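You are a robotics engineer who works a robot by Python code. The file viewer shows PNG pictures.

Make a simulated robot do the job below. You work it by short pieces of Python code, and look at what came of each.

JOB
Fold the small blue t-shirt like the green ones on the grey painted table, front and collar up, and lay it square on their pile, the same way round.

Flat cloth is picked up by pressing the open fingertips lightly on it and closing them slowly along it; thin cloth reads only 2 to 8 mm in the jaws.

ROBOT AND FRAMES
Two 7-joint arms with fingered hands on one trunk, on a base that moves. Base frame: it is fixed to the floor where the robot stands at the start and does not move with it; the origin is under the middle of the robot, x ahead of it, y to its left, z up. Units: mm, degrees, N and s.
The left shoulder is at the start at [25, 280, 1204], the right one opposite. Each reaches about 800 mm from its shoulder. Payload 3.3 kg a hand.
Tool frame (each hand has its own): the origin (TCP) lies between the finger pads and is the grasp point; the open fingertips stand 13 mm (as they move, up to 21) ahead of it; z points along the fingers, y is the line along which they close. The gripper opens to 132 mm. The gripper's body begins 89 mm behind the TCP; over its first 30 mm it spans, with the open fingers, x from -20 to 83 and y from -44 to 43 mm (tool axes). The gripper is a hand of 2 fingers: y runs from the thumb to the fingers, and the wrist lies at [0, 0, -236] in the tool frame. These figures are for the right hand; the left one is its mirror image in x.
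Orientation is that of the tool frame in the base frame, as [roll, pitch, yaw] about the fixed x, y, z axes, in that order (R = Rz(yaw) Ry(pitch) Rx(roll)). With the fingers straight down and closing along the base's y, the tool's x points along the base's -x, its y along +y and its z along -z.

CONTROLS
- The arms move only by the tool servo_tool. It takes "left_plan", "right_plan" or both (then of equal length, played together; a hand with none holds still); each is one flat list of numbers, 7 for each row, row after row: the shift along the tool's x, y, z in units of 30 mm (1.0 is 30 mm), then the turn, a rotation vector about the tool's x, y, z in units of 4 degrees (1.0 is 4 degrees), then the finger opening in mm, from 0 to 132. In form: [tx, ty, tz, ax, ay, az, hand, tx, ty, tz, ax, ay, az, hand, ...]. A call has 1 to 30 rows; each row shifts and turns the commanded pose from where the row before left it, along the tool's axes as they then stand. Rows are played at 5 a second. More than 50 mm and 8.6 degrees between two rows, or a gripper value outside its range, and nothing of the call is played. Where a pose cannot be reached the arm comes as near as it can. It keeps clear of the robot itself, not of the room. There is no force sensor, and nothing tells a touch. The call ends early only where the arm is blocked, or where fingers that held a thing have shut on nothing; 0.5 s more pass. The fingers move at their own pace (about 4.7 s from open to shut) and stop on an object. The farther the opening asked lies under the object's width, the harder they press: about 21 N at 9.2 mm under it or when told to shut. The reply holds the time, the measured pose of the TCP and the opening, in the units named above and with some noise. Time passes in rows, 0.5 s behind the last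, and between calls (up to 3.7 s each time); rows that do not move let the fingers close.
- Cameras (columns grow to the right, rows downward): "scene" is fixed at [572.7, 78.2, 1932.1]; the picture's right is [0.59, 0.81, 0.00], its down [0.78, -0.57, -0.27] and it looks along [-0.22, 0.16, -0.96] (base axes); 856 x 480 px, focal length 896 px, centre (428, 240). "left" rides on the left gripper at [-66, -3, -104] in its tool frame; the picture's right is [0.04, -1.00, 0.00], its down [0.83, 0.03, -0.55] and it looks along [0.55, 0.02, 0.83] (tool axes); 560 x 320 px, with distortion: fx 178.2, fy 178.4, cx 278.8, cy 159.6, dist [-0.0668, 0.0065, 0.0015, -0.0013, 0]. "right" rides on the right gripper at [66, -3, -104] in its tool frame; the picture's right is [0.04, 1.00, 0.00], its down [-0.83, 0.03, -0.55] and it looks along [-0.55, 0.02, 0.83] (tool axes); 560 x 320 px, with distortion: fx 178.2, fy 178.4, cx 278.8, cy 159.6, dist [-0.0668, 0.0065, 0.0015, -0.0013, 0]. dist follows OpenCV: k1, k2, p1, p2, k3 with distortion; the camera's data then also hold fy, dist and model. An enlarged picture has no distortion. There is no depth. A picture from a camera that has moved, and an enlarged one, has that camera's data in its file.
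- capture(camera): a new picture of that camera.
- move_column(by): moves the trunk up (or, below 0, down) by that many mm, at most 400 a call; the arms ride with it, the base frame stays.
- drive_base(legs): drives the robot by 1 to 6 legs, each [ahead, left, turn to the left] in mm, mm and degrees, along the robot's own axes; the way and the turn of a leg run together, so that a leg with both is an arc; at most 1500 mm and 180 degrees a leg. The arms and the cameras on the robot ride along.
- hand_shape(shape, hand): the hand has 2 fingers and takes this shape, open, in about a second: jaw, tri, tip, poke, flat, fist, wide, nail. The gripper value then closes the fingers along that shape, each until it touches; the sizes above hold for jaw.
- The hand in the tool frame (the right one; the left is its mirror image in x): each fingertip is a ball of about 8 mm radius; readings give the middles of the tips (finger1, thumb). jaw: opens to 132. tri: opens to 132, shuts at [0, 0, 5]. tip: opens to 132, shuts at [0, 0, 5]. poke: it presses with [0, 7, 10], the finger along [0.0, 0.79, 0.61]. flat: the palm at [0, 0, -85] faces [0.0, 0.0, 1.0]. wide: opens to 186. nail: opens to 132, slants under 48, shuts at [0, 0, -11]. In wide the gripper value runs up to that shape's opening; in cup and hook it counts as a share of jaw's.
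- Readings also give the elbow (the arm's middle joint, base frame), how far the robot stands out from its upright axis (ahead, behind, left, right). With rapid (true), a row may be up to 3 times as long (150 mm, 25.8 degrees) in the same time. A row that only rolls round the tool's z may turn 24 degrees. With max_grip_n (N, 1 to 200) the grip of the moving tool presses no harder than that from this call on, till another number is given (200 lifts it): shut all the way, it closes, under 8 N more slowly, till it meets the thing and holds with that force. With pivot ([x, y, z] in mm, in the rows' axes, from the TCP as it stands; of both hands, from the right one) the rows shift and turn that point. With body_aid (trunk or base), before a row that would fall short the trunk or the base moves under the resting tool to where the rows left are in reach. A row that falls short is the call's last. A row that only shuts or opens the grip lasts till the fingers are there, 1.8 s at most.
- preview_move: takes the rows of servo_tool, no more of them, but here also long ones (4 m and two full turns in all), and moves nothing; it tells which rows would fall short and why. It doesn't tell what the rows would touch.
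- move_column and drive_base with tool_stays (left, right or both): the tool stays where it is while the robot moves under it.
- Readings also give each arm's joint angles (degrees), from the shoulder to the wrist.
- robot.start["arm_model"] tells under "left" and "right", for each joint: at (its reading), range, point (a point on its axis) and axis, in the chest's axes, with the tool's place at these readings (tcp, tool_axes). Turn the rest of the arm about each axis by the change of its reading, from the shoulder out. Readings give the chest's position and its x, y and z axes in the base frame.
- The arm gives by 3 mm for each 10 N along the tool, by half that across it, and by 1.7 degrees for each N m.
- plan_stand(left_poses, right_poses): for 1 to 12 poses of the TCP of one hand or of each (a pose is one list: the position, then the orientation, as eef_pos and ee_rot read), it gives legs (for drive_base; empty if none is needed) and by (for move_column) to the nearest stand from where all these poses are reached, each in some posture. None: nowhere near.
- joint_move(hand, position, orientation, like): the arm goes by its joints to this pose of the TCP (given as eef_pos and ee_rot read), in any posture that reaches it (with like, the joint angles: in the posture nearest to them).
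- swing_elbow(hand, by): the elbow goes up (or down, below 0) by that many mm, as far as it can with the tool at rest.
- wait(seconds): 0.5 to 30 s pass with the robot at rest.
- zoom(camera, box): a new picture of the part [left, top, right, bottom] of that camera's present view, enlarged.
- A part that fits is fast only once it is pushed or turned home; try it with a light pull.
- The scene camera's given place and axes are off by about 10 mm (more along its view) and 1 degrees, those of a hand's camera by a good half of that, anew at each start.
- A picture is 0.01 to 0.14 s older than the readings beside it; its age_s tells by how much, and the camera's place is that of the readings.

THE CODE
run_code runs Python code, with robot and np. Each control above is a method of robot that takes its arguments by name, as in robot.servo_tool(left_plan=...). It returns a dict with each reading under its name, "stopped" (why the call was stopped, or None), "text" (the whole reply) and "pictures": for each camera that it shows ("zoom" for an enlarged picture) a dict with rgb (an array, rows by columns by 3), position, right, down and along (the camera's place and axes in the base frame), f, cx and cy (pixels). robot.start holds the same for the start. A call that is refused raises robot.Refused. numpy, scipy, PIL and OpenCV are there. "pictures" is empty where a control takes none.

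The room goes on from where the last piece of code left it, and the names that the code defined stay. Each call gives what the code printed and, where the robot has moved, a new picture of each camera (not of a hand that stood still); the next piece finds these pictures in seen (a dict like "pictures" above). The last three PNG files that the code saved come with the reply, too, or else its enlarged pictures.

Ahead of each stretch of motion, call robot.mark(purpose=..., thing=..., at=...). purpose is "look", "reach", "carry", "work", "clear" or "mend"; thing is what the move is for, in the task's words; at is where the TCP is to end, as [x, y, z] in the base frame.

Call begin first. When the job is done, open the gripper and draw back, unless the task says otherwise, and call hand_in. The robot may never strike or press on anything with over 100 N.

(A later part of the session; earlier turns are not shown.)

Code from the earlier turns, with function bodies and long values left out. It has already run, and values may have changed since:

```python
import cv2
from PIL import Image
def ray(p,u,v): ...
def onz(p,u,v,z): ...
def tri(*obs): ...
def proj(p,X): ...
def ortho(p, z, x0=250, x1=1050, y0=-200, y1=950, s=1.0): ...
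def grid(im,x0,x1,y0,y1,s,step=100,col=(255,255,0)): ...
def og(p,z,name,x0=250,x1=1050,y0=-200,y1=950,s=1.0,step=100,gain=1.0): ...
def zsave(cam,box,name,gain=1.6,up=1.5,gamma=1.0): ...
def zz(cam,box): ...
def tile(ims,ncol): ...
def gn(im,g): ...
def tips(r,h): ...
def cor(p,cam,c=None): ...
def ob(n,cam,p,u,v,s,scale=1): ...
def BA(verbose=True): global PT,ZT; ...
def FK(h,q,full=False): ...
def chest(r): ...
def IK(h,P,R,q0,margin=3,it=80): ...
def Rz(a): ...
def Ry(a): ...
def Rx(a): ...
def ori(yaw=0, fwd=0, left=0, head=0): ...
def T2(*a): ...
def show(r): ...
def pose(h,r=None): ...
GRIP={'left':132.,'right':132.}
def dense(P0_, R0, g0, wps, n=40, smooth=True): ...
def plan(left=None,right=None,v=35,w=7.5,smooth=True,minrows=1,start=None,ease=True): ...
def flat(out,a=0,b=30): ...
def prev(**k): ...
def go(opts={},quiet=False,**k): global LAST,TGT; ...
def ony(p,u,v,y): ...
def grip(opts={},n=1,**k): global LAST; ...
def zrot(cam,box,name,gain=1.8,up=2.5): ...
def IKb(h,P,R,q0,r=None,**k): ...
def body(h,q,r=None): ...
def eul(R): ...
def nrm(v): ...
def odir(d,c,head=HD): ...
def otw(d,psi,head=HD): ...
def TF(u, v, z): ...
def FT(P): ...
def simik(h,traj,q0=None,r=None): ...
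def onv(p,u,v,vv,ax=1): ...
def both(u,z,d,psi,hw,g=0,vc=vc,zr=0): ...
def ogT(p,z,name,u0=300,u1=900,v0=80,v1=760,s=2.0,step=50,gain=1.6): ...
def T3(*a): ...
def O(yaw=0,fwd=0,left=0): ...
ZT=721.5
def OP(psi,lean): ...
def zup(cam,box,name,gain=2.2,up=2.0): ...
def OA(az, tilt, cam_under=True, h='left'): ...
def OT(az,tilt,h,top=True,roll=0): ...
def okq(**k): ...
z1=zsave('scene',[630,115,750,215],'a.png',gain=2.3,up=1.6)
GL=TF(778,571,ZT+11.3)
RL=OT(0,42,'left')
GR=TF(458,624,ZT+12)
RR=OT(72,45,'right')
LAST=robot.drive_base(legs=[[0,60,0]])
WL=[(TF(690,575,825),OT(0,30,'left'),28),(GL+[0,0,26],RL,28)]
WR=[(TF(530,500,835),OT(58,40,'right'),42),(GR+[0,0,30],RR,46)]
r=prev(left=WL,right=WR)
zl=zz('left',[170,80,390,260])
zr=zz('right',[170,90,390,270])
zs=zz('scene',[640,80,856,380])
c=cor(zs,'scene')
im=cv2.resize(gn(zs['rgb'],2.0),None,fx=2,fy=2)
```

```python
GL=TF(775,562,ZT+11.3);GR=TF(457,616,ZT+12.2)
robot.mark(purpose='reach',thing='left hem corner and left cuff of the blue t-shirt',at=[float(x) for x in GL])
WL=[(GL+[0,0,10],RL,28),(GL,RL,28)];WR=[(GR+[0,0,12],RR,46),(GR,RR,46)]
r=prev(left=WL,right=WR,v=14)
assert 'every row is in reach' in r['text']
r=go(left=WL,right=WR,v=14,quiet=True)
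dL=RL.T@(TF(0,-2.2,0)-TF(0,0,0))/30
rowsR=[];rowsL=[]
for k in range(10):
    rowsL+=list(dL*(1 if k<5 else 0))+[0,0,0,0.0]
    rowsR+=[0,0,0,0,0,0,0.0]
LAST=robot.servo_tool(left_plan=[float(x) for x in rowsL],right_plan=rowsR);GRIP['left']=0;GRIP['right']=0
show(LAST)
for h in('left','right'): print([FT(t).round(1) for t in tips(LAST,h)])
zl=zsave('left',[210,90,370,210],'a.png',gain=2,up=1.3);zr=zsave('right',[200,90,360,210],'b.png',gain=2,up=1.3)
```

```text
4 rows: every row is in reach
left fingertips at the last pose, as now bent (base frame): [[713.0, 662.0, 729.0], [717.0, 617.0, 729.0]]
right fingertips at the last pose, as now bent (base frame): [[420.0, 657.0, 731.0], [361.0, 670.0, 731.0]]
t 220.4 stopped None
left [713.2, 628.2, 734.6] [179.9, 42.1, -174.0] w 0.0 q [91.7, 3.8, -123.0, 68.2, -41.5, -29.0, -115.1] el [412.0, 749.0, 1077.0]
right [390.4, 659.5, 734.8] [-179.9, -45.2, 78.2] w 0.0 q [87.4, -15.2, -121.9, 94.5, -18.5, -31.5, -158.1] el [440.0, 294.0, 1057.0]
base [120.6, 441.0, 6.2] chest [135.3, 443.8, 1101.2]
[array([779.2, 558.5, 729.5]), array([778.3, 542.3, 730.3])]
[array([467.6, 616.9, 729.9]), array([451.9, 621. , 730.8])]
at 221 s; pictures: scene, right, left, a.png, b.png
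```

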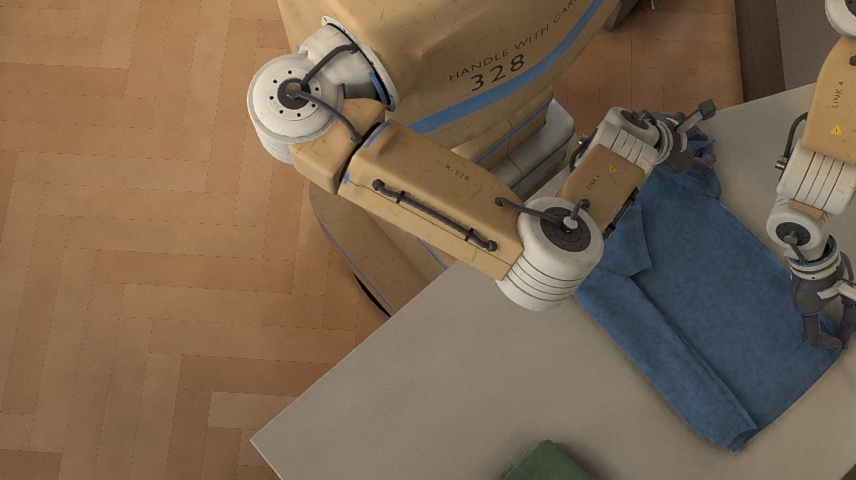

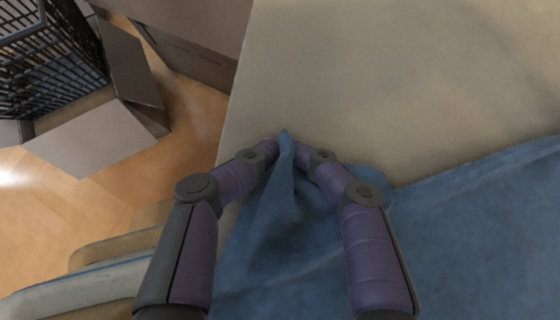

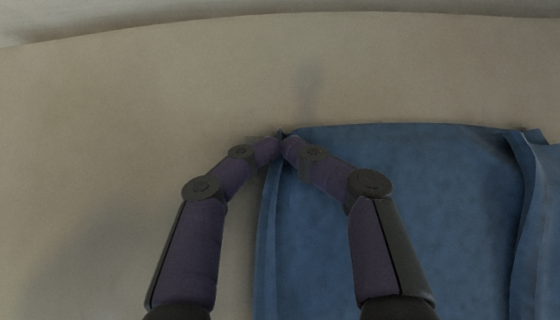

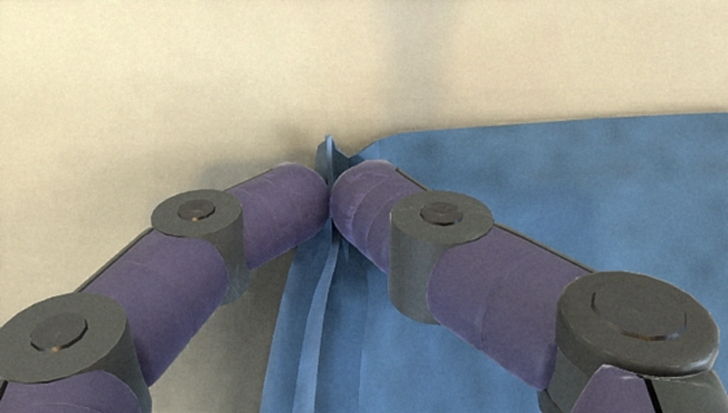

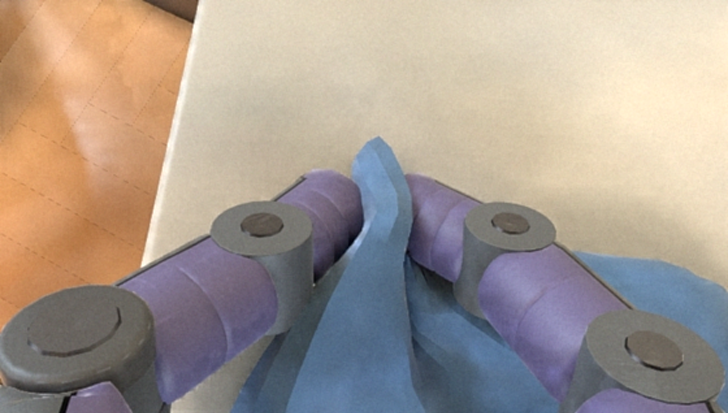

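```python
WR=[(TF(458,592,785),OT(74,46,'right'),0),(TF(460,540,822),OT(78,44,'right'),0),(TF(462,480,826),OT(84,40,'right'),0),(TF(463,420,800),OT(90,36,'right'),0),(TF(463,385,764),OT(95,34,'right'),0)]
WL=[(TF(776,540,758),OT(0,42,'left'),0),(TF(776,520,773),OT(-3,43,'left'),0),(TF(777,495,777),OT(-8,45,'left'),0),(TF(777,468,768),OT(-13,46,'left'),0),(TF(777,450,753),OT(-17,47,'left'),0)]
r=prev(left=WL,right=WR,v=24)
out,traj=plan(left=WL,right=WR,v=24)
for h in('left','right'): print(simik(h,traj[h]).round(0)[::3])
if 'every row is in reach' in r['text']:
    robot.mark(purpose='work',thing='fold the left side of the blue t-shirt onto its back',at=[float(x) for x in WR[-1][0]])
    go(left=WL[:3],right=WR[:3],v=24)
    zl=zsave('left',[140,60,440,320],'a.png',gain=2,up=1.3);zr=zsave('right',[100,0,480,320],'b.png',gain=2,up=1.3)
```

```text
14 rows: right hand would fall short: row 13, 14 (row 13: joint 3, 7 at its end (1 is at the shoulder); short by 24.0 mm and 3.0 degrees; another posture of the arm reaches the last pose; with body_aid the robot looks for a place from which the rows are in reach)
left fingertips at the last pose, as now bent (base frame): [[732.0, 536.0, 747.0], [727.0, 520.0, 748.0]]
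right fingertips at the last pose, as now bent (base frame): [[429.0, 438.0, 759.0], [412.0, 434.0, 760.0]]
[[  91.    4. -123.   67.  -41.  -28. -116.    1.]
 [  94.    3. -121.   68.  -44.  -27. -115.    1.]
 [  96.    2. -121.   69.  -44.  -27. -116.    0.]
 [  96.    0. -122.   69.  -39.  -27. -120.    1.]
 [  93.   -2. -125.   66.  -32.  -26. -125.    1.]]
[[  87.  -15. -122.   93.  -18.  -30. -158.    0.]
 [  95.   -9. -117.  105.  -22.  -30. -155.    0.]
 [ 103.    2. -116.  116.  -24.  -23. -156.    0.]
 [ 108.   14. -119.  122.  -24.  -13. -165.    0.]
 [ 120.    7. -144.  122.   -2.   -6. -169.   51.]]
at 222 s; pictures: scene
```

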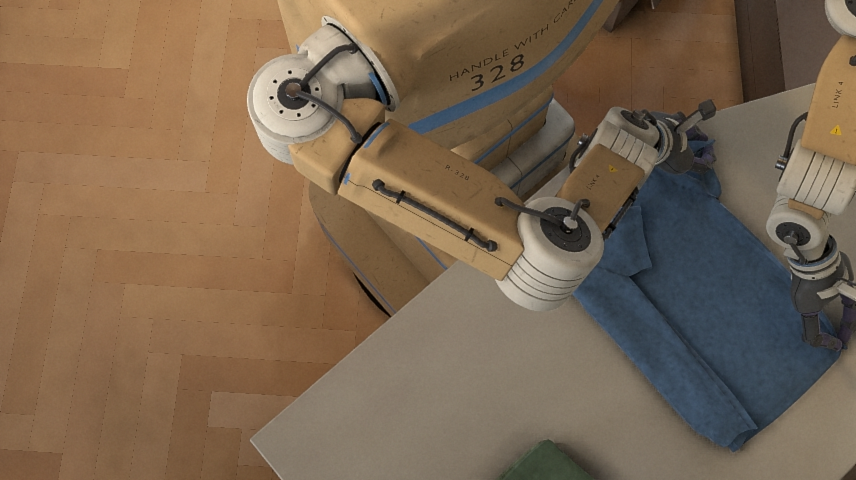

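```python
for az,tilt in ((72,35),(72,20),(60,25),(60,15),(75,10),(85,10),(50,20)):
    def RRi(f): return OT(72+(az-72)*f,45+(tilt-45)*f,'right')
    WR=[(TF(458,592,785),RRi(0),0),(TF(460,540,822),RRi(.1),0),(TF(462,480,826),RRi(.4),0),(TF(463,420,800),RRi(.8),0),(TF(463,355,752),RRi(1),0)]
    n,t,traj=okq(left=WL,right=WR,v=24)
    print(az,tilt,n,simik('right',traj['right'])[-1].round(0),t[:140])
```

```text
72 35 15 [ 109.   20. -144.  131.   -7.  -28. -169.   17.] every row is in reach
72 20 15 [ 106.   15. -124.  126.  -41.  -17. -150.    1.] every row is in reach
60 25 15 [ 104.   16. -124.  131.  -41.  -30. -138.    2.] every row is in reach
60 15 15 [ 107.    8. -121.  124.  -49.  -16. -130.    1.] every row is in reach
75 10 15 [ 109.    5. -122.  119.  -48.   -5. -147.    1.] every row is in reach
85 10 15 [ 110.    6. -124.  118.  -45.   -3. -158.    1.] every row is in reach
50 20 15 [ 106.    8. -122.  129.  -50.  -26. -118.    1.] every row is in reach
at 222 s; pictures: scene
```

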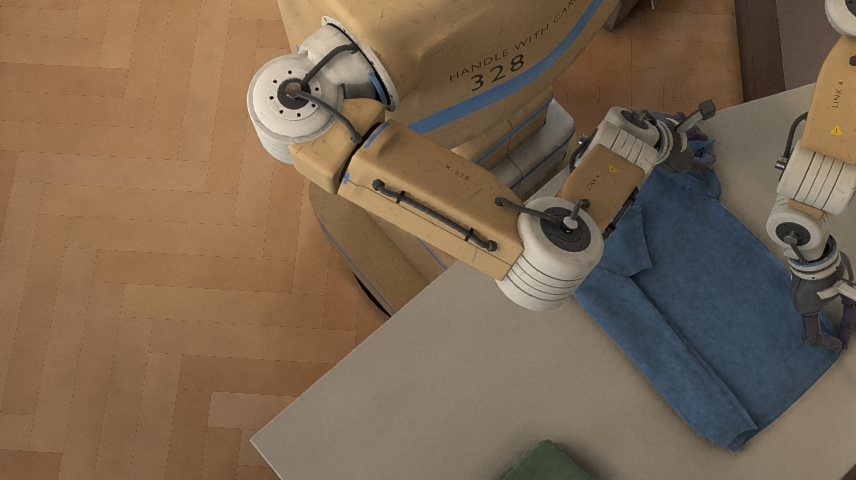

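```python
az,tilt=82,20
def RRi(f): return OT(72+(az-72)*f,45+(tilt-45)*f,'right')
WR=[(TF(458,592,785),RRi(0),0),(TF(460,540,822),RRi(.1),0),(TF(462,480,826),RRi(.35),0),(TF(463,420,800),RRi(.75),0),(TF(463,360,755),RRi(1),0)]
r=prev(left=WL,right=WR,v=24)
if 'every row is in reach' in r['text']:
    robot.mark(purpose='work',thing='fold the left side of the blue t-shirt onto its back',at=[float(x) for x in WR[-1][0]])
    go(left=WL[:3],right=WR[:3],v=24)
    zl=zsave('left',[140,60,440,320],'a.png',gain=2,up=1.3);zr=zsave('right',[100,0,480,320],'b.png',gain=2,up=1.3)
```

```text
15 rows: every row is in reach
left fingertips at the last pose, as now bent (base frame): [[732.0, 536.0, 747.0], [727.0, 520.0, 748.0]]
right fingertips at the last pose, as now bent (base frame): [[433.0, 409.0, 750.0], [416.0, 409.0, 750.0]]
t 224.8 stopped None
left [720.9, 573.5, 775.4] [-179.6, 44.9, 178.2] w 0.0 q [96.1, 1.1, -121.6, 71.1, -40.0, -28.2, -118.6] el [414.0, 736.1, 1100.0]
right [409.3, 526.8, 826.3] [179.9, -35.9, 81.6] w 0.0 q [108.3, 6.5, -112.5, 123.5, -35.7, -20.6, -146.4] el [465.0, 189.0, 1165.0]
base [120.6, 441.0, 6.2] chest [136.1, 443.2, 1101.1]
left err [-0.1 -0.  -1.6] 0.3
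right err [0.  1.1 0.3] 0.4
at 225 s; pictures: scene, right, left, a.png, b.png
```

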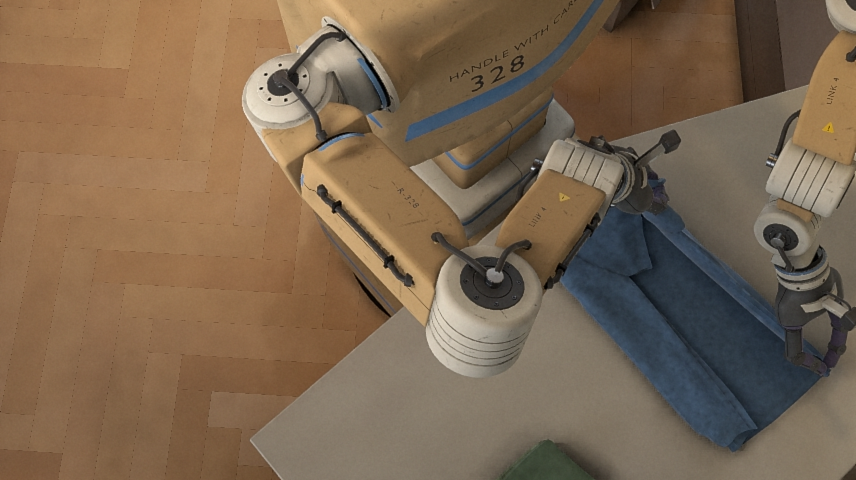

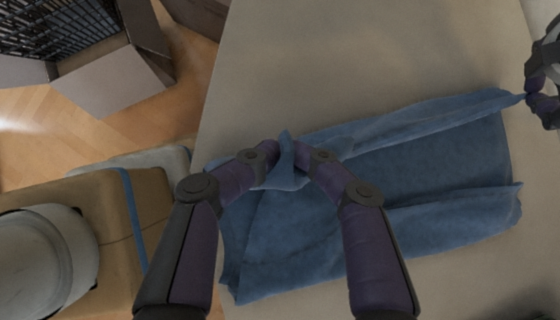

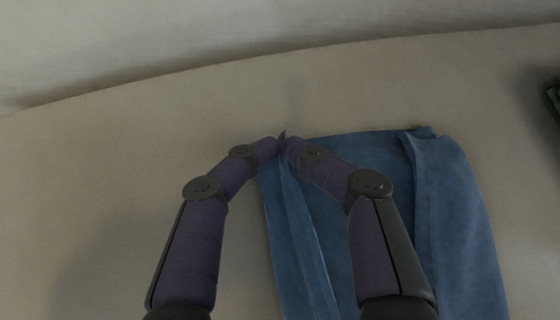

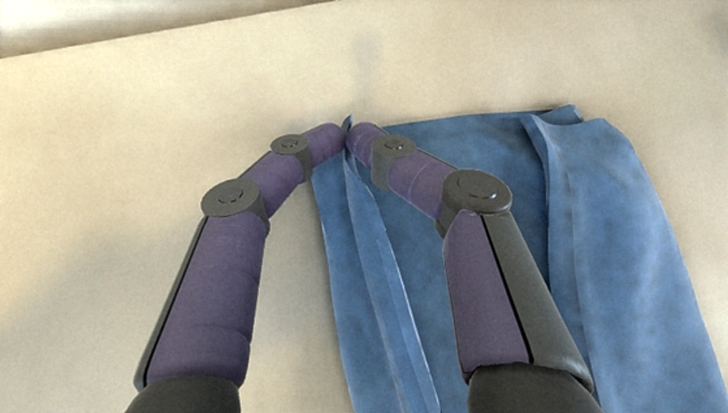

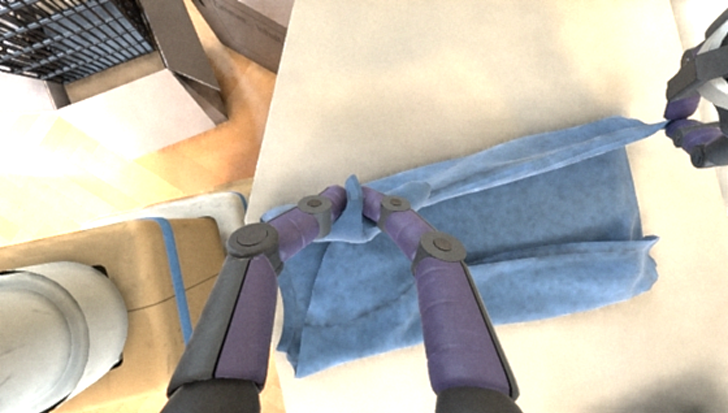

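```python
WR=[(TF(463,435,805),RRi(.7),0),(TF(463,398,772),RRi(.92),0)]
WL=[(TF(777,472,770),OT(-13,46,'left'),0),(TF(777,453,755),OT(-17,47,'left'),0)]
r=prev(left=WL,right=WR,v=24)
if 'every row is in reach' in r['text']:
    go(left=WL,right=WR,v=24)
zs=zz('scene',[450,90,856,480]);ogT(cor(zs,'scene'),ZT+8,'a.png',u0=320,u1=860,v0=250,v1=620,s=2.0,gain=2)
zr=zz('right',[150,0,560,320]);ogT(cor(zr,'right'),ZT+10,'b.png',u0=340,u1=820,v0=290,v1=560,s=2.5,step=20,gain=2.2)
zl=zz('left',[140,60,520,320]);ogT(cor(zl,'left'),ZT+10,'c.png',u0=640,u1=820,v0=290,v1=560,s=3.5,step=20,gain=2.2)
```

```text
6 rows: every row is in reach
left fingertips at the last pose, as now bent (base frame): [[732.0, 539.0, 750.0], [728.0, 523.0, 751.0]]
right fingertips at the last pose, as now bent (base frame): [[429.0, 446.0, 766.0], [412.0, 447.0, 767.0]]
t 226.5 stopped None
left [725.1, 531.9, 755.1] [179.7, 47.0, 169.0] w 0.0 q [92.8, -2.4, -125.9, 66.5, -29.3, -26.4, -127.3] el [414.0, 719.0, 1082.0]
right [418.8, 444.1, 772.0] [-179.9, -22.2, 87.0] w 0.0 q [108.3, 10.3, -120.5, 122.5, -38.8, -11.5, -155.6] el [467.0, 168.0, 1163.0]
base [120.6, 441.0, 6.2] chest [136.1, 442.8, 1101.8]
left err [-0.3  0.2  0.1] 0.3
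right err [-0.1 -0.1  0. ] 0.3
at 227 s; pictures: scene, right, left, a.png, b.png, c.png
```

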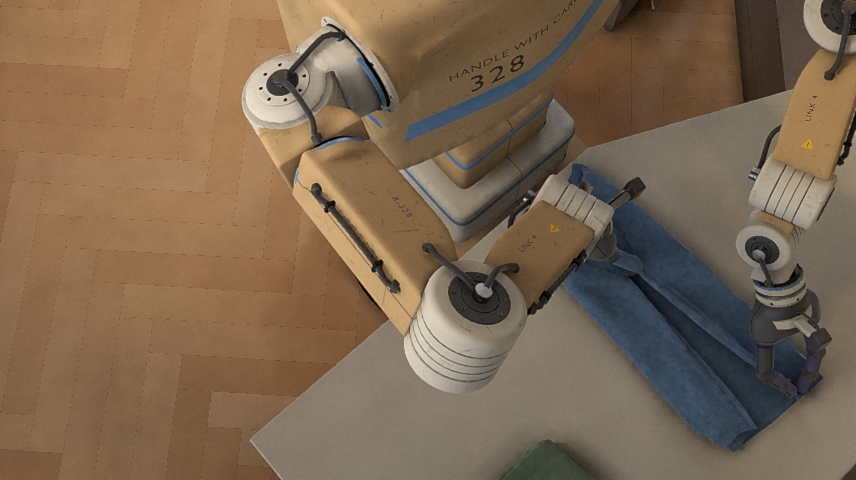

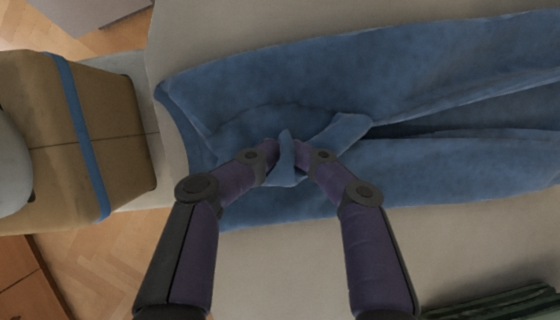

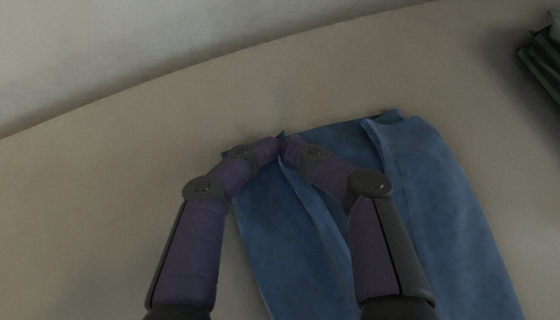

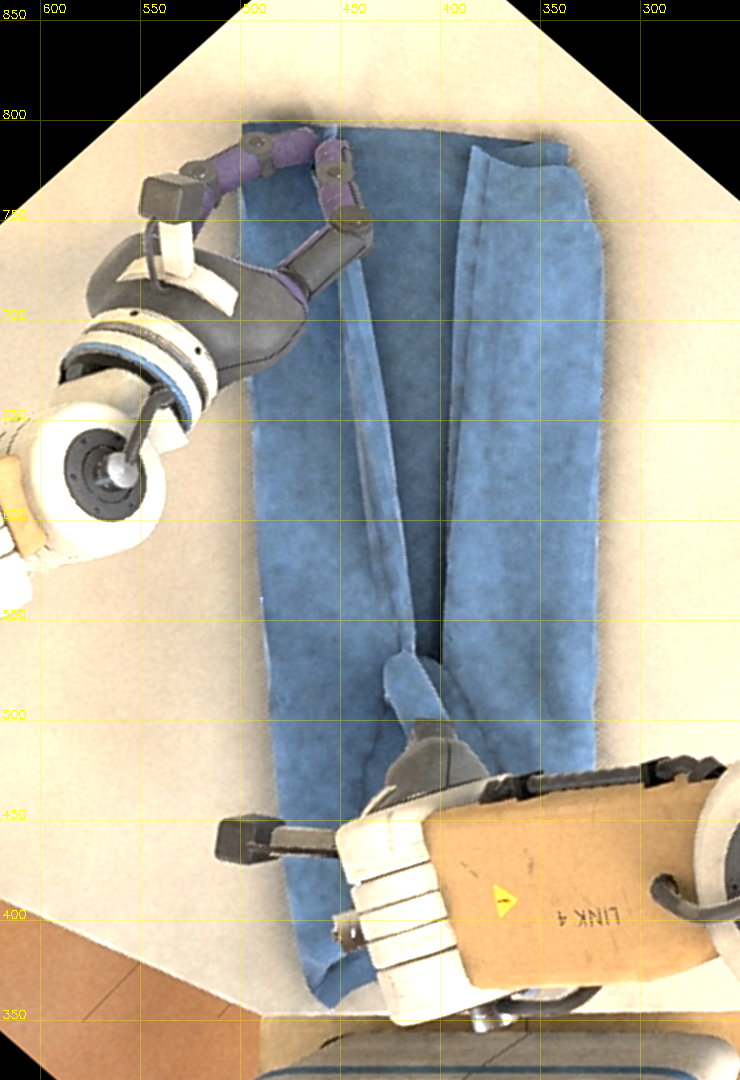

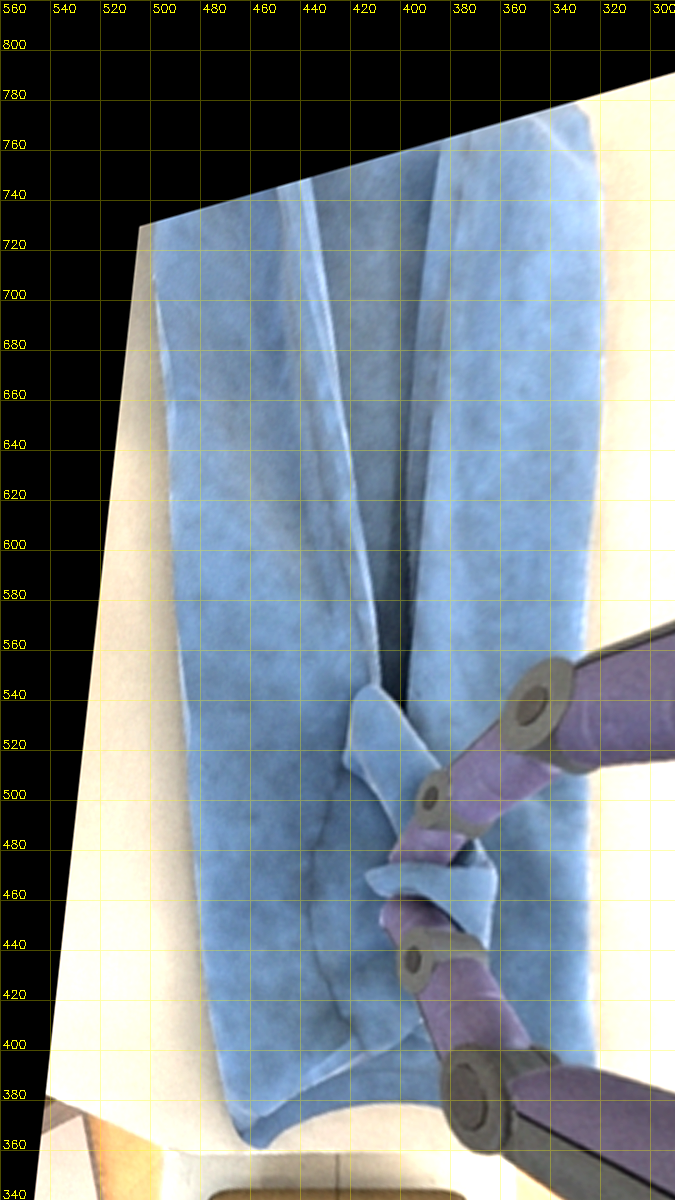

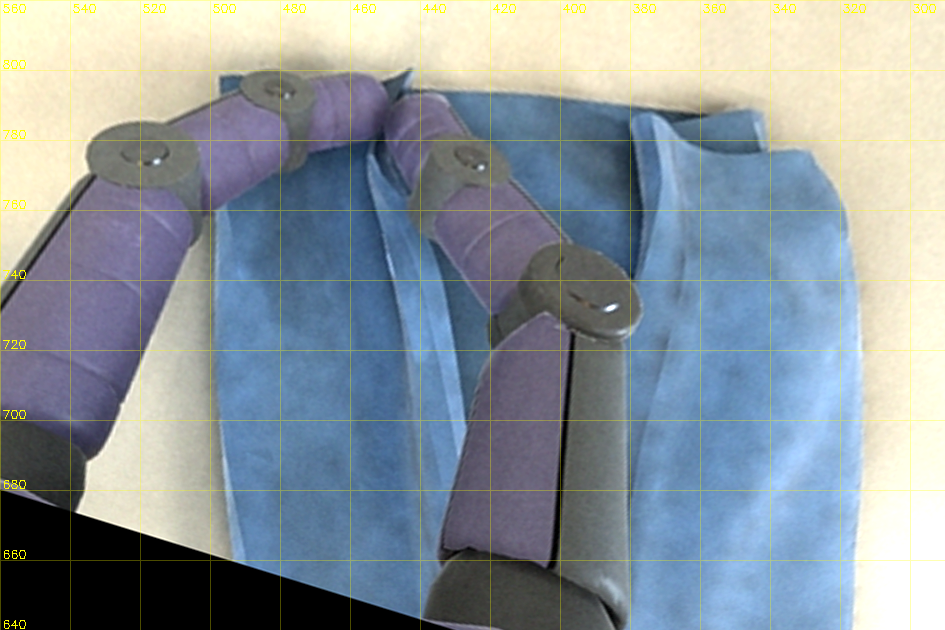

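```python
robot.mark(purpose='mend',thing='left side fold of the blue t-shirt, drawn too far in at the shoulder',at=[float(x) for x in TF(452,452,800)])
WR=[(TF(459,425,795),OT(81,26,'right'),0),(TF(452,456,803),OT(80,32,'right'),0)]
r=prev(right=WR,v=18)
if 'every row is in reach' in r['text']:
    go(right=WR,v=18)
zs=zz('scene',[450,90,856,480]);ogT(cor(zs,'scene'),ZT+8,'a.png',u0=320,u1=860,v0=250,v1=620,s=2.0,gain=2)
zr=zz('right',[150,0,560,320]);ogT(cor(zr,'right'),ZT+10,'b.png',u0=340,u1=820,v0=290,v1=560,s=2.5,step=20,gain=2.2)
```

```text
5 rows: every row is in reach
right fingertips at the last pose, as now bent (base frame): [[412.0, 504.0, 797.0], [395.0, 505.0, 798.0]]
t 228.4 stopped None
left [724.9, 531.7, 754.5] [179.7, 47.0, 169.0] w 0.0 q [92.7, -2.5, -125.9, 66.4, -29.3, -26.5, -127.3] el [413.0, 718.0, 1081.0]
right [401.3, 501.6, 802.9] [-179.9, -31.9, 85.9] w 0.0 q [106.9, 8.2, -115.3, 124.0, -35.4, -17.8, -152.3] el [467.0, 180.0, 1158.0]
base [120.6, 441.0, 6.2] chest [136.0, 443.2, 1101.8]
right err [-0.6  0.9 -0.1] 0.1
at 229 s; pictures: scene, right, a.png, b.png
```

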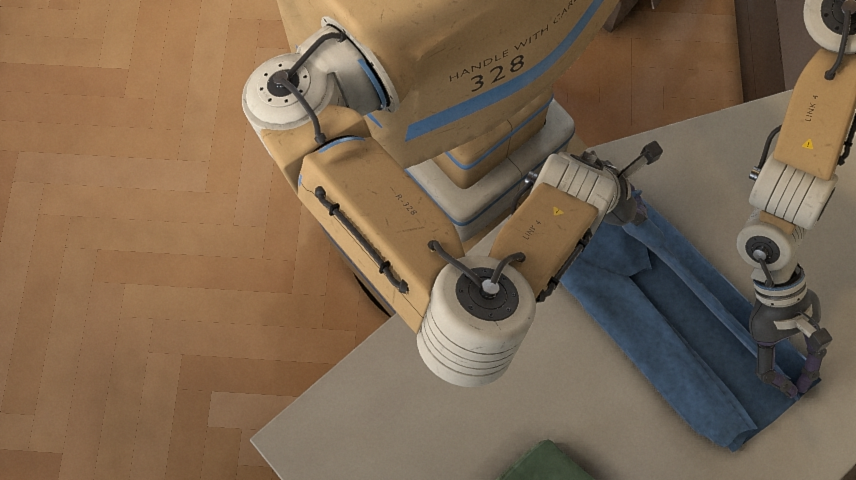

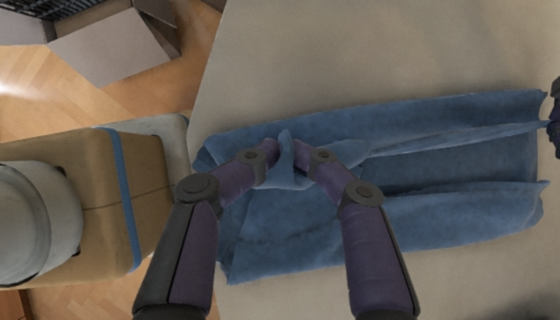

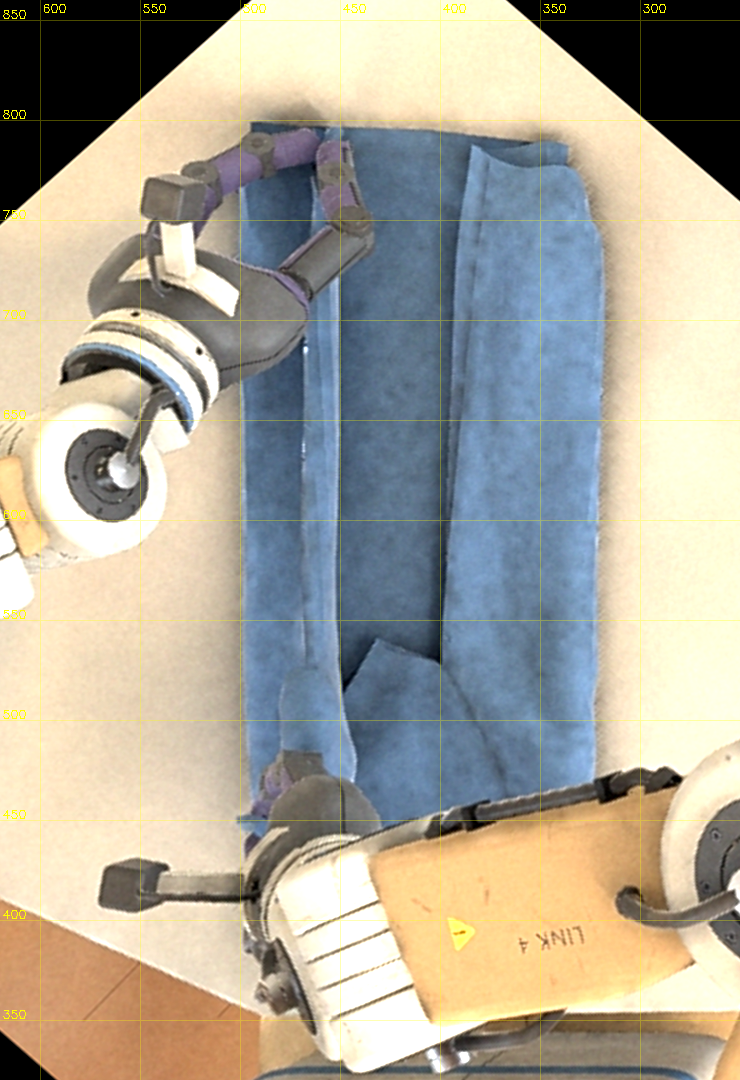

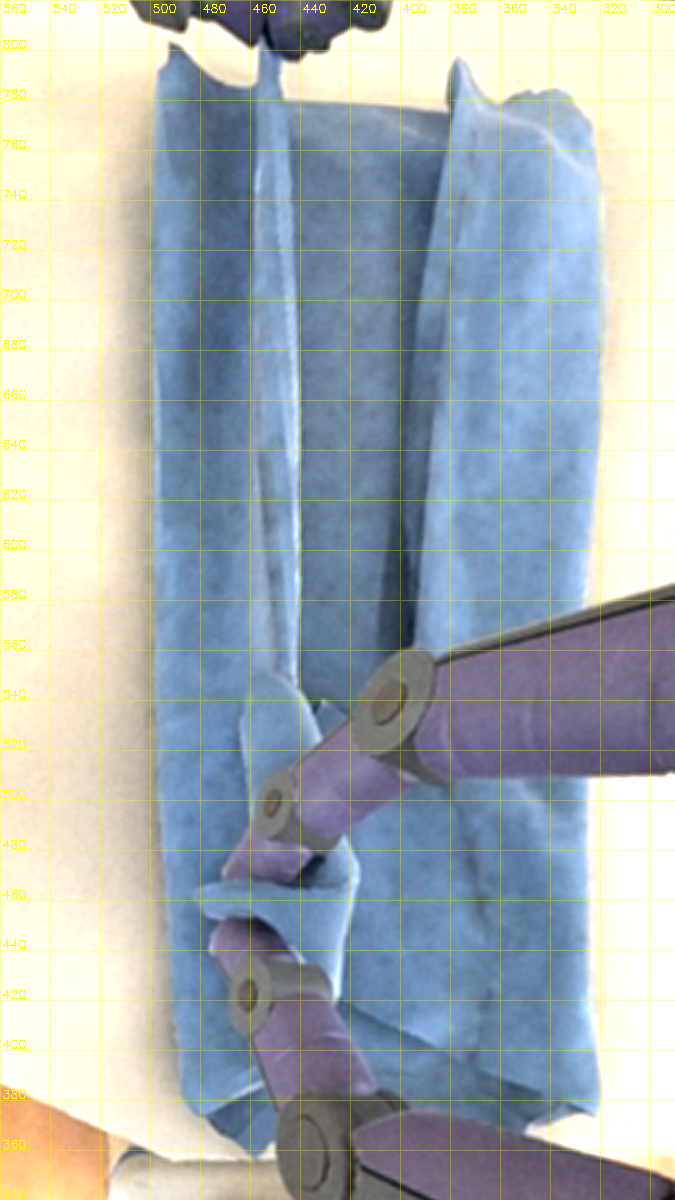

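```python
robot.mark(purpose='work',thing='fold the left side of the blue t-shirt onto its back',at=[float(x) for x in TF(447,434,758)])
WR=[(TF(448,443,783),OT(82,28,'right'),0),(TF(447,434,759),OT(84,24,'right'),0)]
WL=[(TF(776,451,751),OT(-17,47,'left'),0),(TF(775,449,747),OT(-17,47,'left'),0)]
r=prev(left=WL,right=WR,v=18)
if 'every row is in reach' in r['text']:
    go(left=WL,right=WR,v=18)
zs=zz('scene',[450,90,856,480]);ogT(cor(zs,'scene'),ZT+8,'a.png',u0=320,u1=860,v0=250,v1=620,s=2.0,gain=2)
zr=zz('right',[100,0,560,320]);ogT(cor(zr,'right'),ZT+10,'b.png',u0=340,u1=720,v0=290,v1=560,s=3,step=20,gain=2.2)
zr=zsave('right',[170,60,420,240],'c.png',gain=2,up=1.5)
```

```text
4 rows: every row is in reach
left fingertips at the last pose, as now bent (base frame): [[731.0, 535.0, 743.0], [727.0, 519.0, 743.0]]
right fingertips at the last pose, as now bent (base frame): [[410.0, 480.0, 753.0], [393.0, 480.0, 753.0]]
t 230.0 stopped None
left [724.1, 528.1, 747.8] [179.7, 46.9, 168.5] w 0.0 q [91.6, -3.1, -126.4, 65.2, -28.3, -26.3, -128.0] el [413.0, 715.0, 1076.0]
right [399.5, 477.8, 758.5] [179.8, -24.0, 90.4] w 0.0 q [104.9, 4.3, -120.3, 119.3, -36.9, -14.2, -157.0] el [468.0, 199.0, 1146.0]
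base [120.6, 441.0, 6.2] chest [136.1, 443.1, 1102.4]
left err [0.3 0.6 0.8] 0.4
right err [ 0.3 -0.5 -0.5] 0.4
at 230 s; pictures: scene, right, left, a.png, b.png, c.png
```

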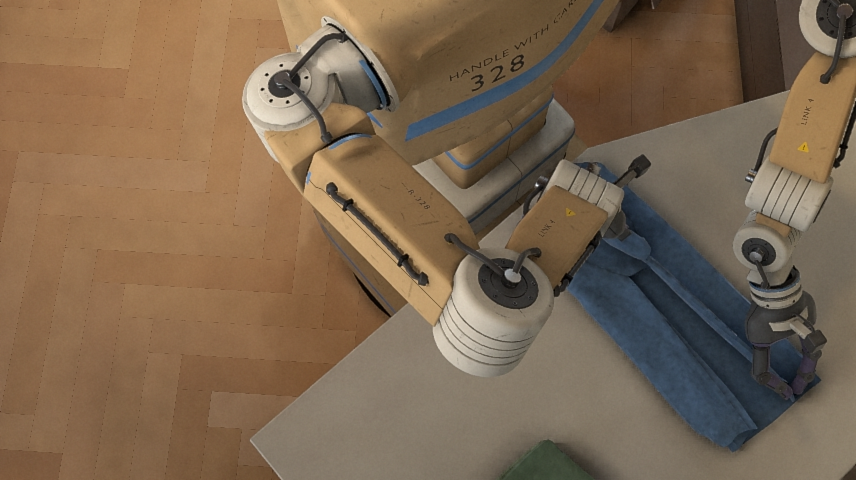

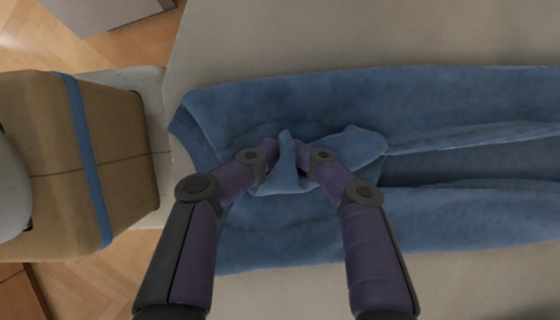

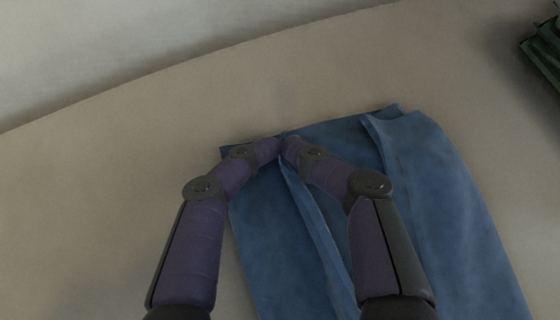

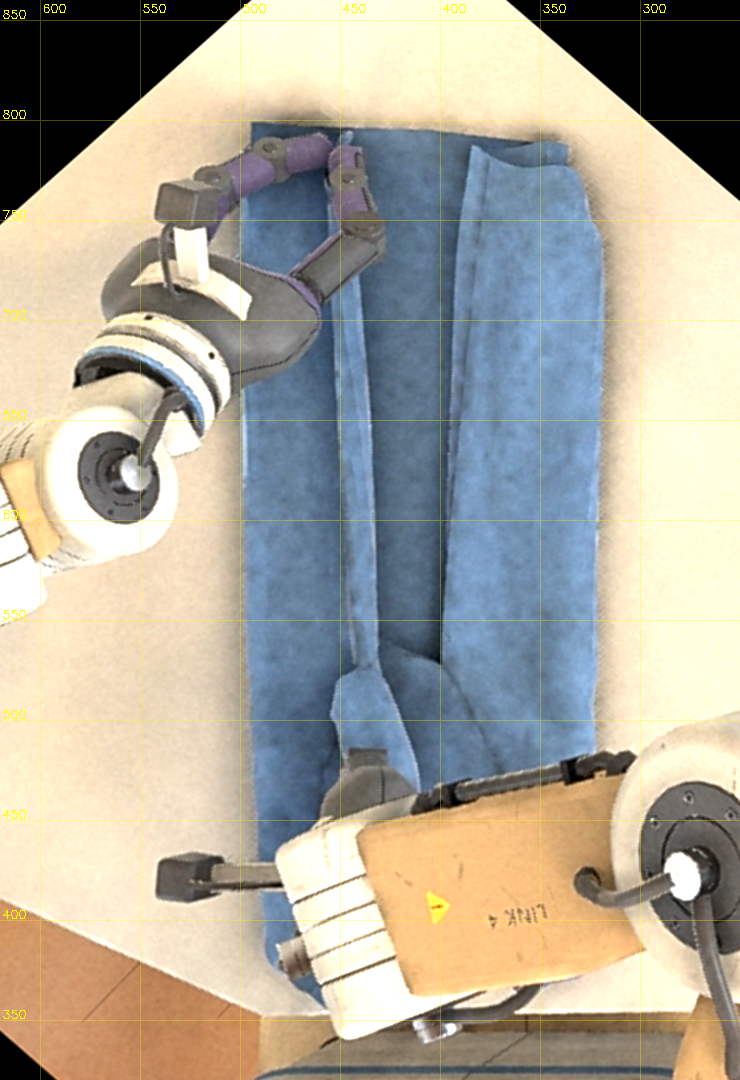

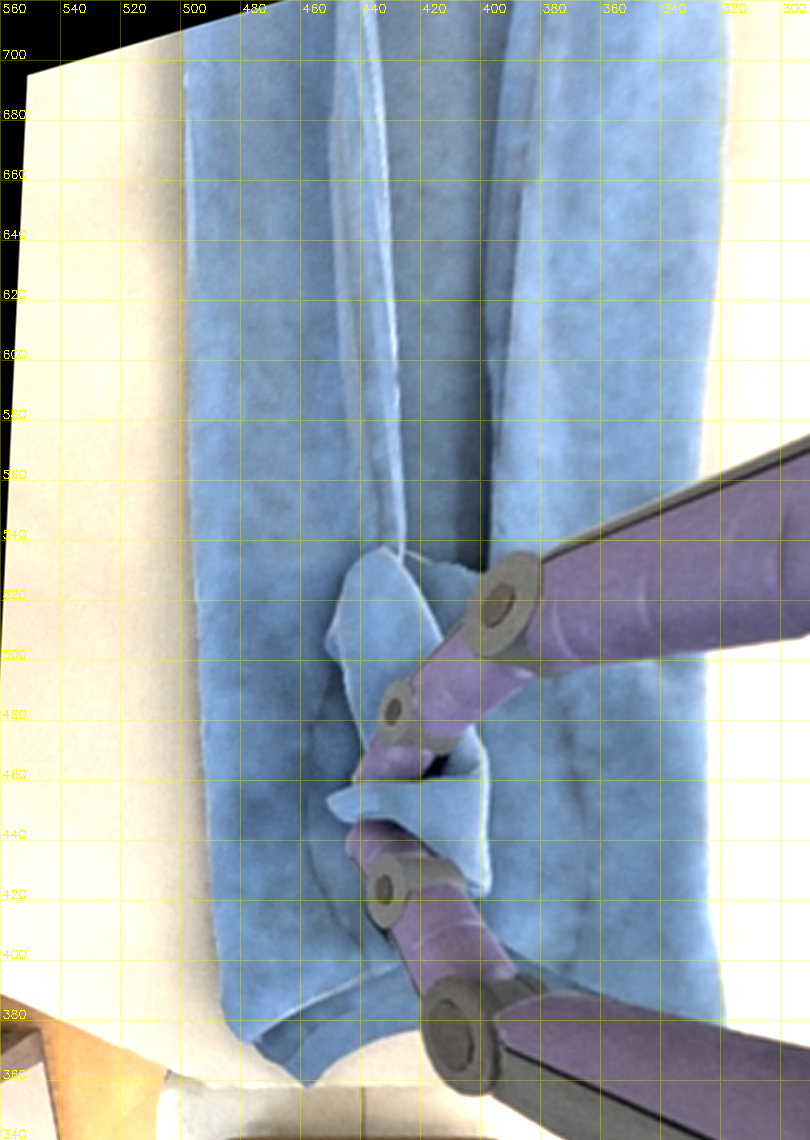

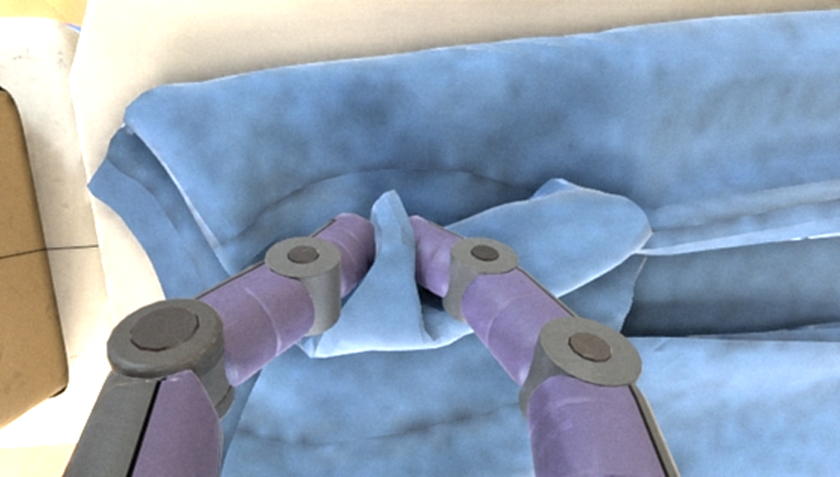

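```python
robot.mark(purpose='clear',thing='left side flap of the blue t-shirt',at=[float(x) for x in TF(447,436,768)])
dR=pose('right')[1].T@(TF(0,0.3,1.2)-TF(0,0,0))/30
dL=pose('left')[1].T@(TF(0,-0.8,1.0)-TF(0,0,0))/30
LAST=robot.servo_tool(left_plan=[float(x) for x in (list(dL)+[0,0,0,28])*7],right_plan=[float(x) for x in (list(dR)+[0,0,0,44])*7]);GRIP['left']=28;GRIP['right']=44
show(LAST)
zs=zz('scene',[450,90,856,480]);ogT(cor(zs,'scene'),ZT+8,'a.png',u0=320,u1=860,v0=250,v1=620,s=2.0,gain=2)
zr=zsave('right',[170,60,420,280],'c.png',gain=2,up=1.5)
```

```text
t 231.8 stopped None
left [724.4, 522.6, 754.4] [179.7, 46.9, 168.5] w 30.7 q [92.2, -3.8, -125.7, 65.1, -29.5, -26.0, -127.5] el [413.0, 712.0, 1080.0]
right [399.5, 479.8, 767.7] [179.8, -24.0, 90.4] w 44.4 q [106.2, 4.3, -119.2, 119.8, -37.7, -13.2, -155.7] el [467.0, 199.0, 1154.0]
base [120.6, 441.0, 6.2] chest [136.0, 443.0, 1102.5]
at 232 s; pictures: scene, right, left, a.png, c.png
```

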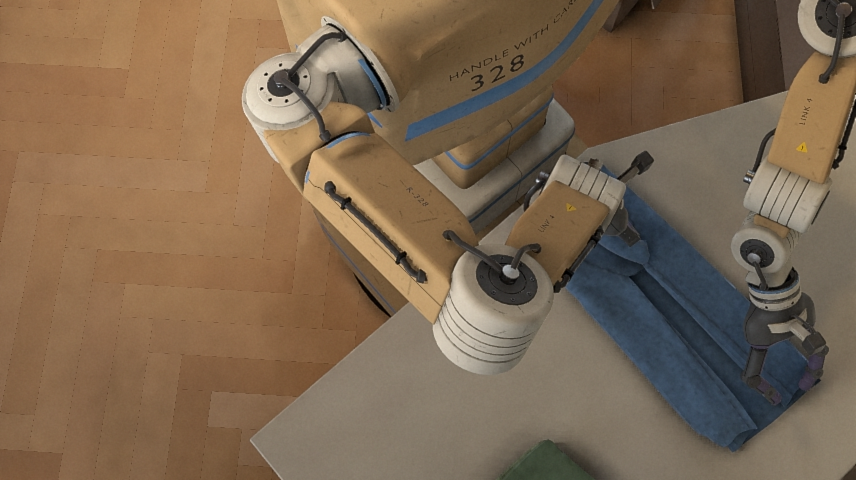

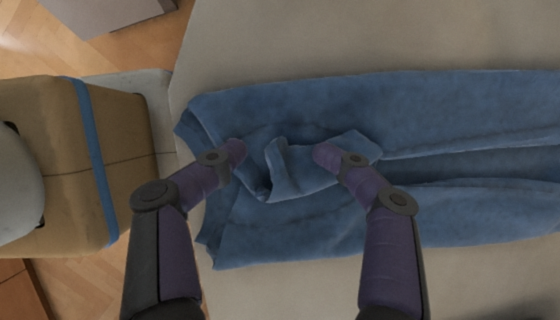

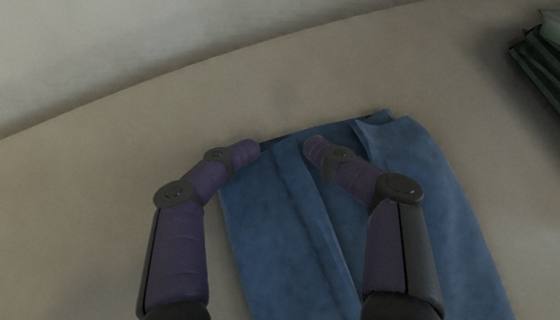

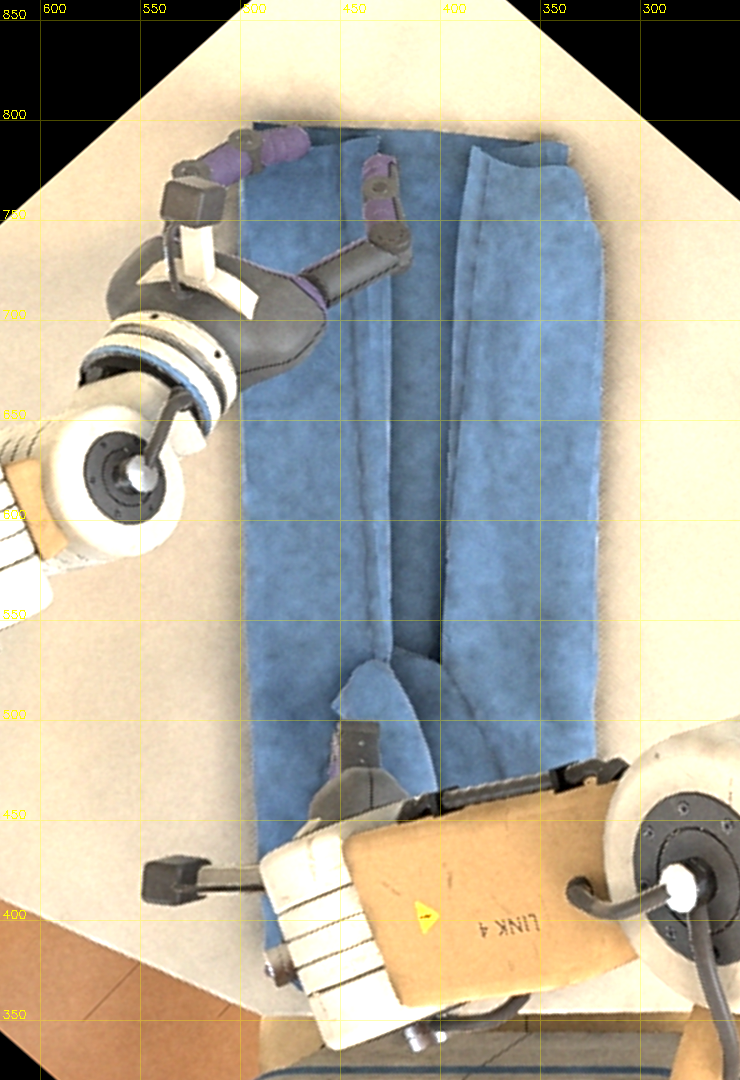

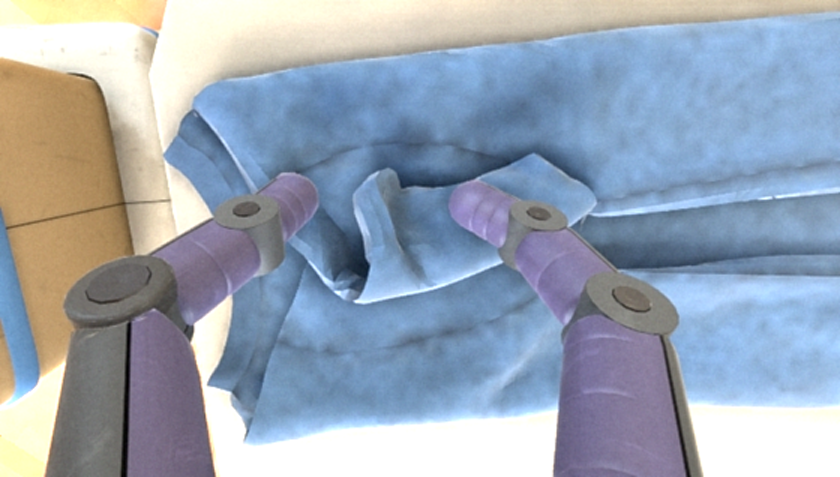

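```python
zr=zsave('right',[230,110,400,220],'a.png',gain=2,up=1.6);zr0=zr
zr2=zz('right',[170,60,420,280]);ogT(cor(zr2,'right'),ZT+18,'b.png',u0=380,u1=560,v0=340,v1=500,s=5,step=20,gain=2.2)
zl=zsave('left',[200,220,420,320],'c.png',gain=2,up=1.3)
```

```text
at 232 s; pictures: a.png, b.png, c.png
```

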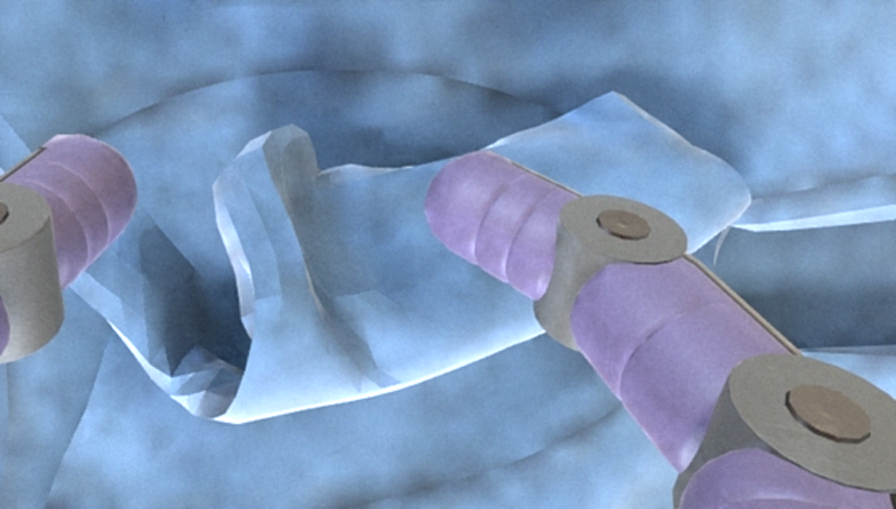

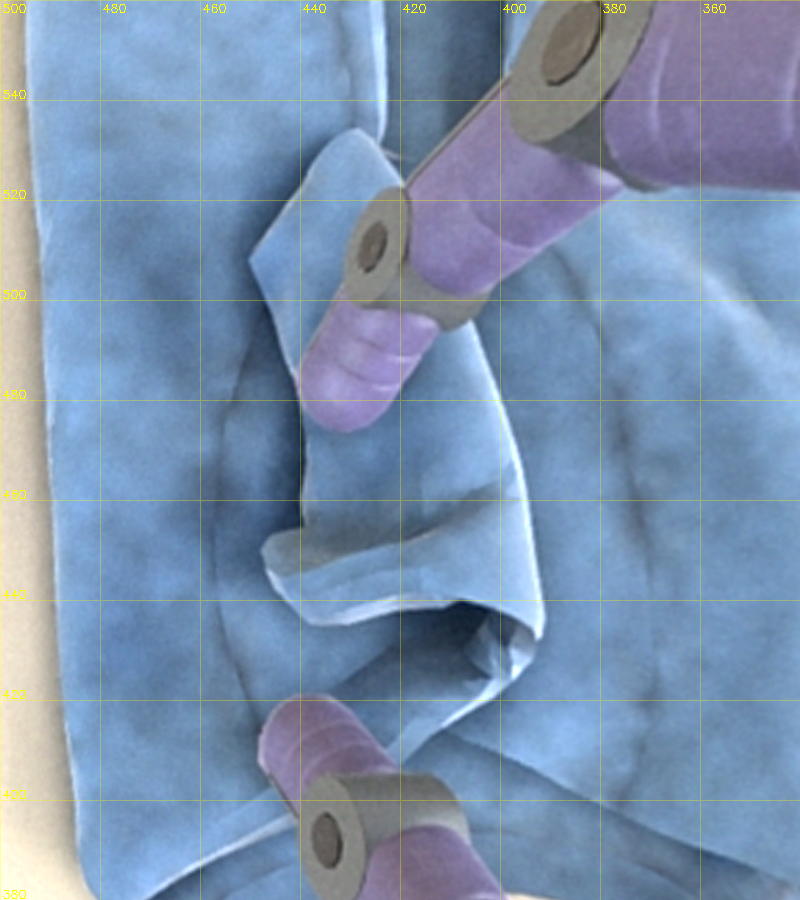

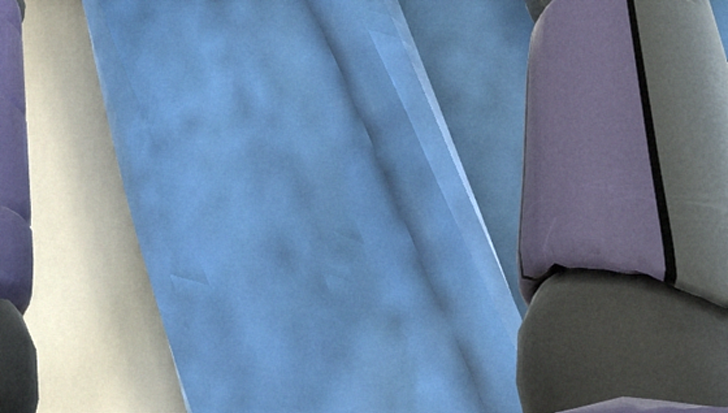

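```python
robot.mark(purpose='mend',thing='turned-back left cuff of the blue t-shirt',at=[float(x) for x in TF(468,460,766)])
WR=[(TF(468,459,767),OT(86,14,'right'),24)]
r=prev(right=WR,v=12)
if 'every row is in reach' in r['text']: go(right=WR,v=12)
zr1=zsave('right',[200,130,370,270],'a.png',gain=2,up=1.6)
print(zr0['rgb'].shape,zr1['rgb'].shape)
```

```text
4 rows: every row is in reach
right fingertips at the last pose, as now bent (base frame): [[447.0, 507.0, 762.0], [388.0, 505.0, 763.0]]
t 233.1 stopped None
left [724.3, 522.5, 754.6] [179.8, 46.9, 168.5] w 30.7 q [92.2, -3.8, -125.7, 65.1, -29.6, -26.1, -127.4] el [413.0, 712.0, 1080.0]
right [417.0, 505.6, 767.2] [-179.8, -13.9, 91.8] w 24.6 q [109.1, -8.0, -117.3, 104.0, -45.3, 2.4, -154.1] el [450.0, 260.0, 1167.0]
base [120.6, 441.0, 6.2] chest [136.0, 443.4, 1102.5]
right err [-0.5  0.2  0.2] 0.3
(318, 560, 3) (318, 560, 3)
at 233 s; pictures: scene, right, a.png
```

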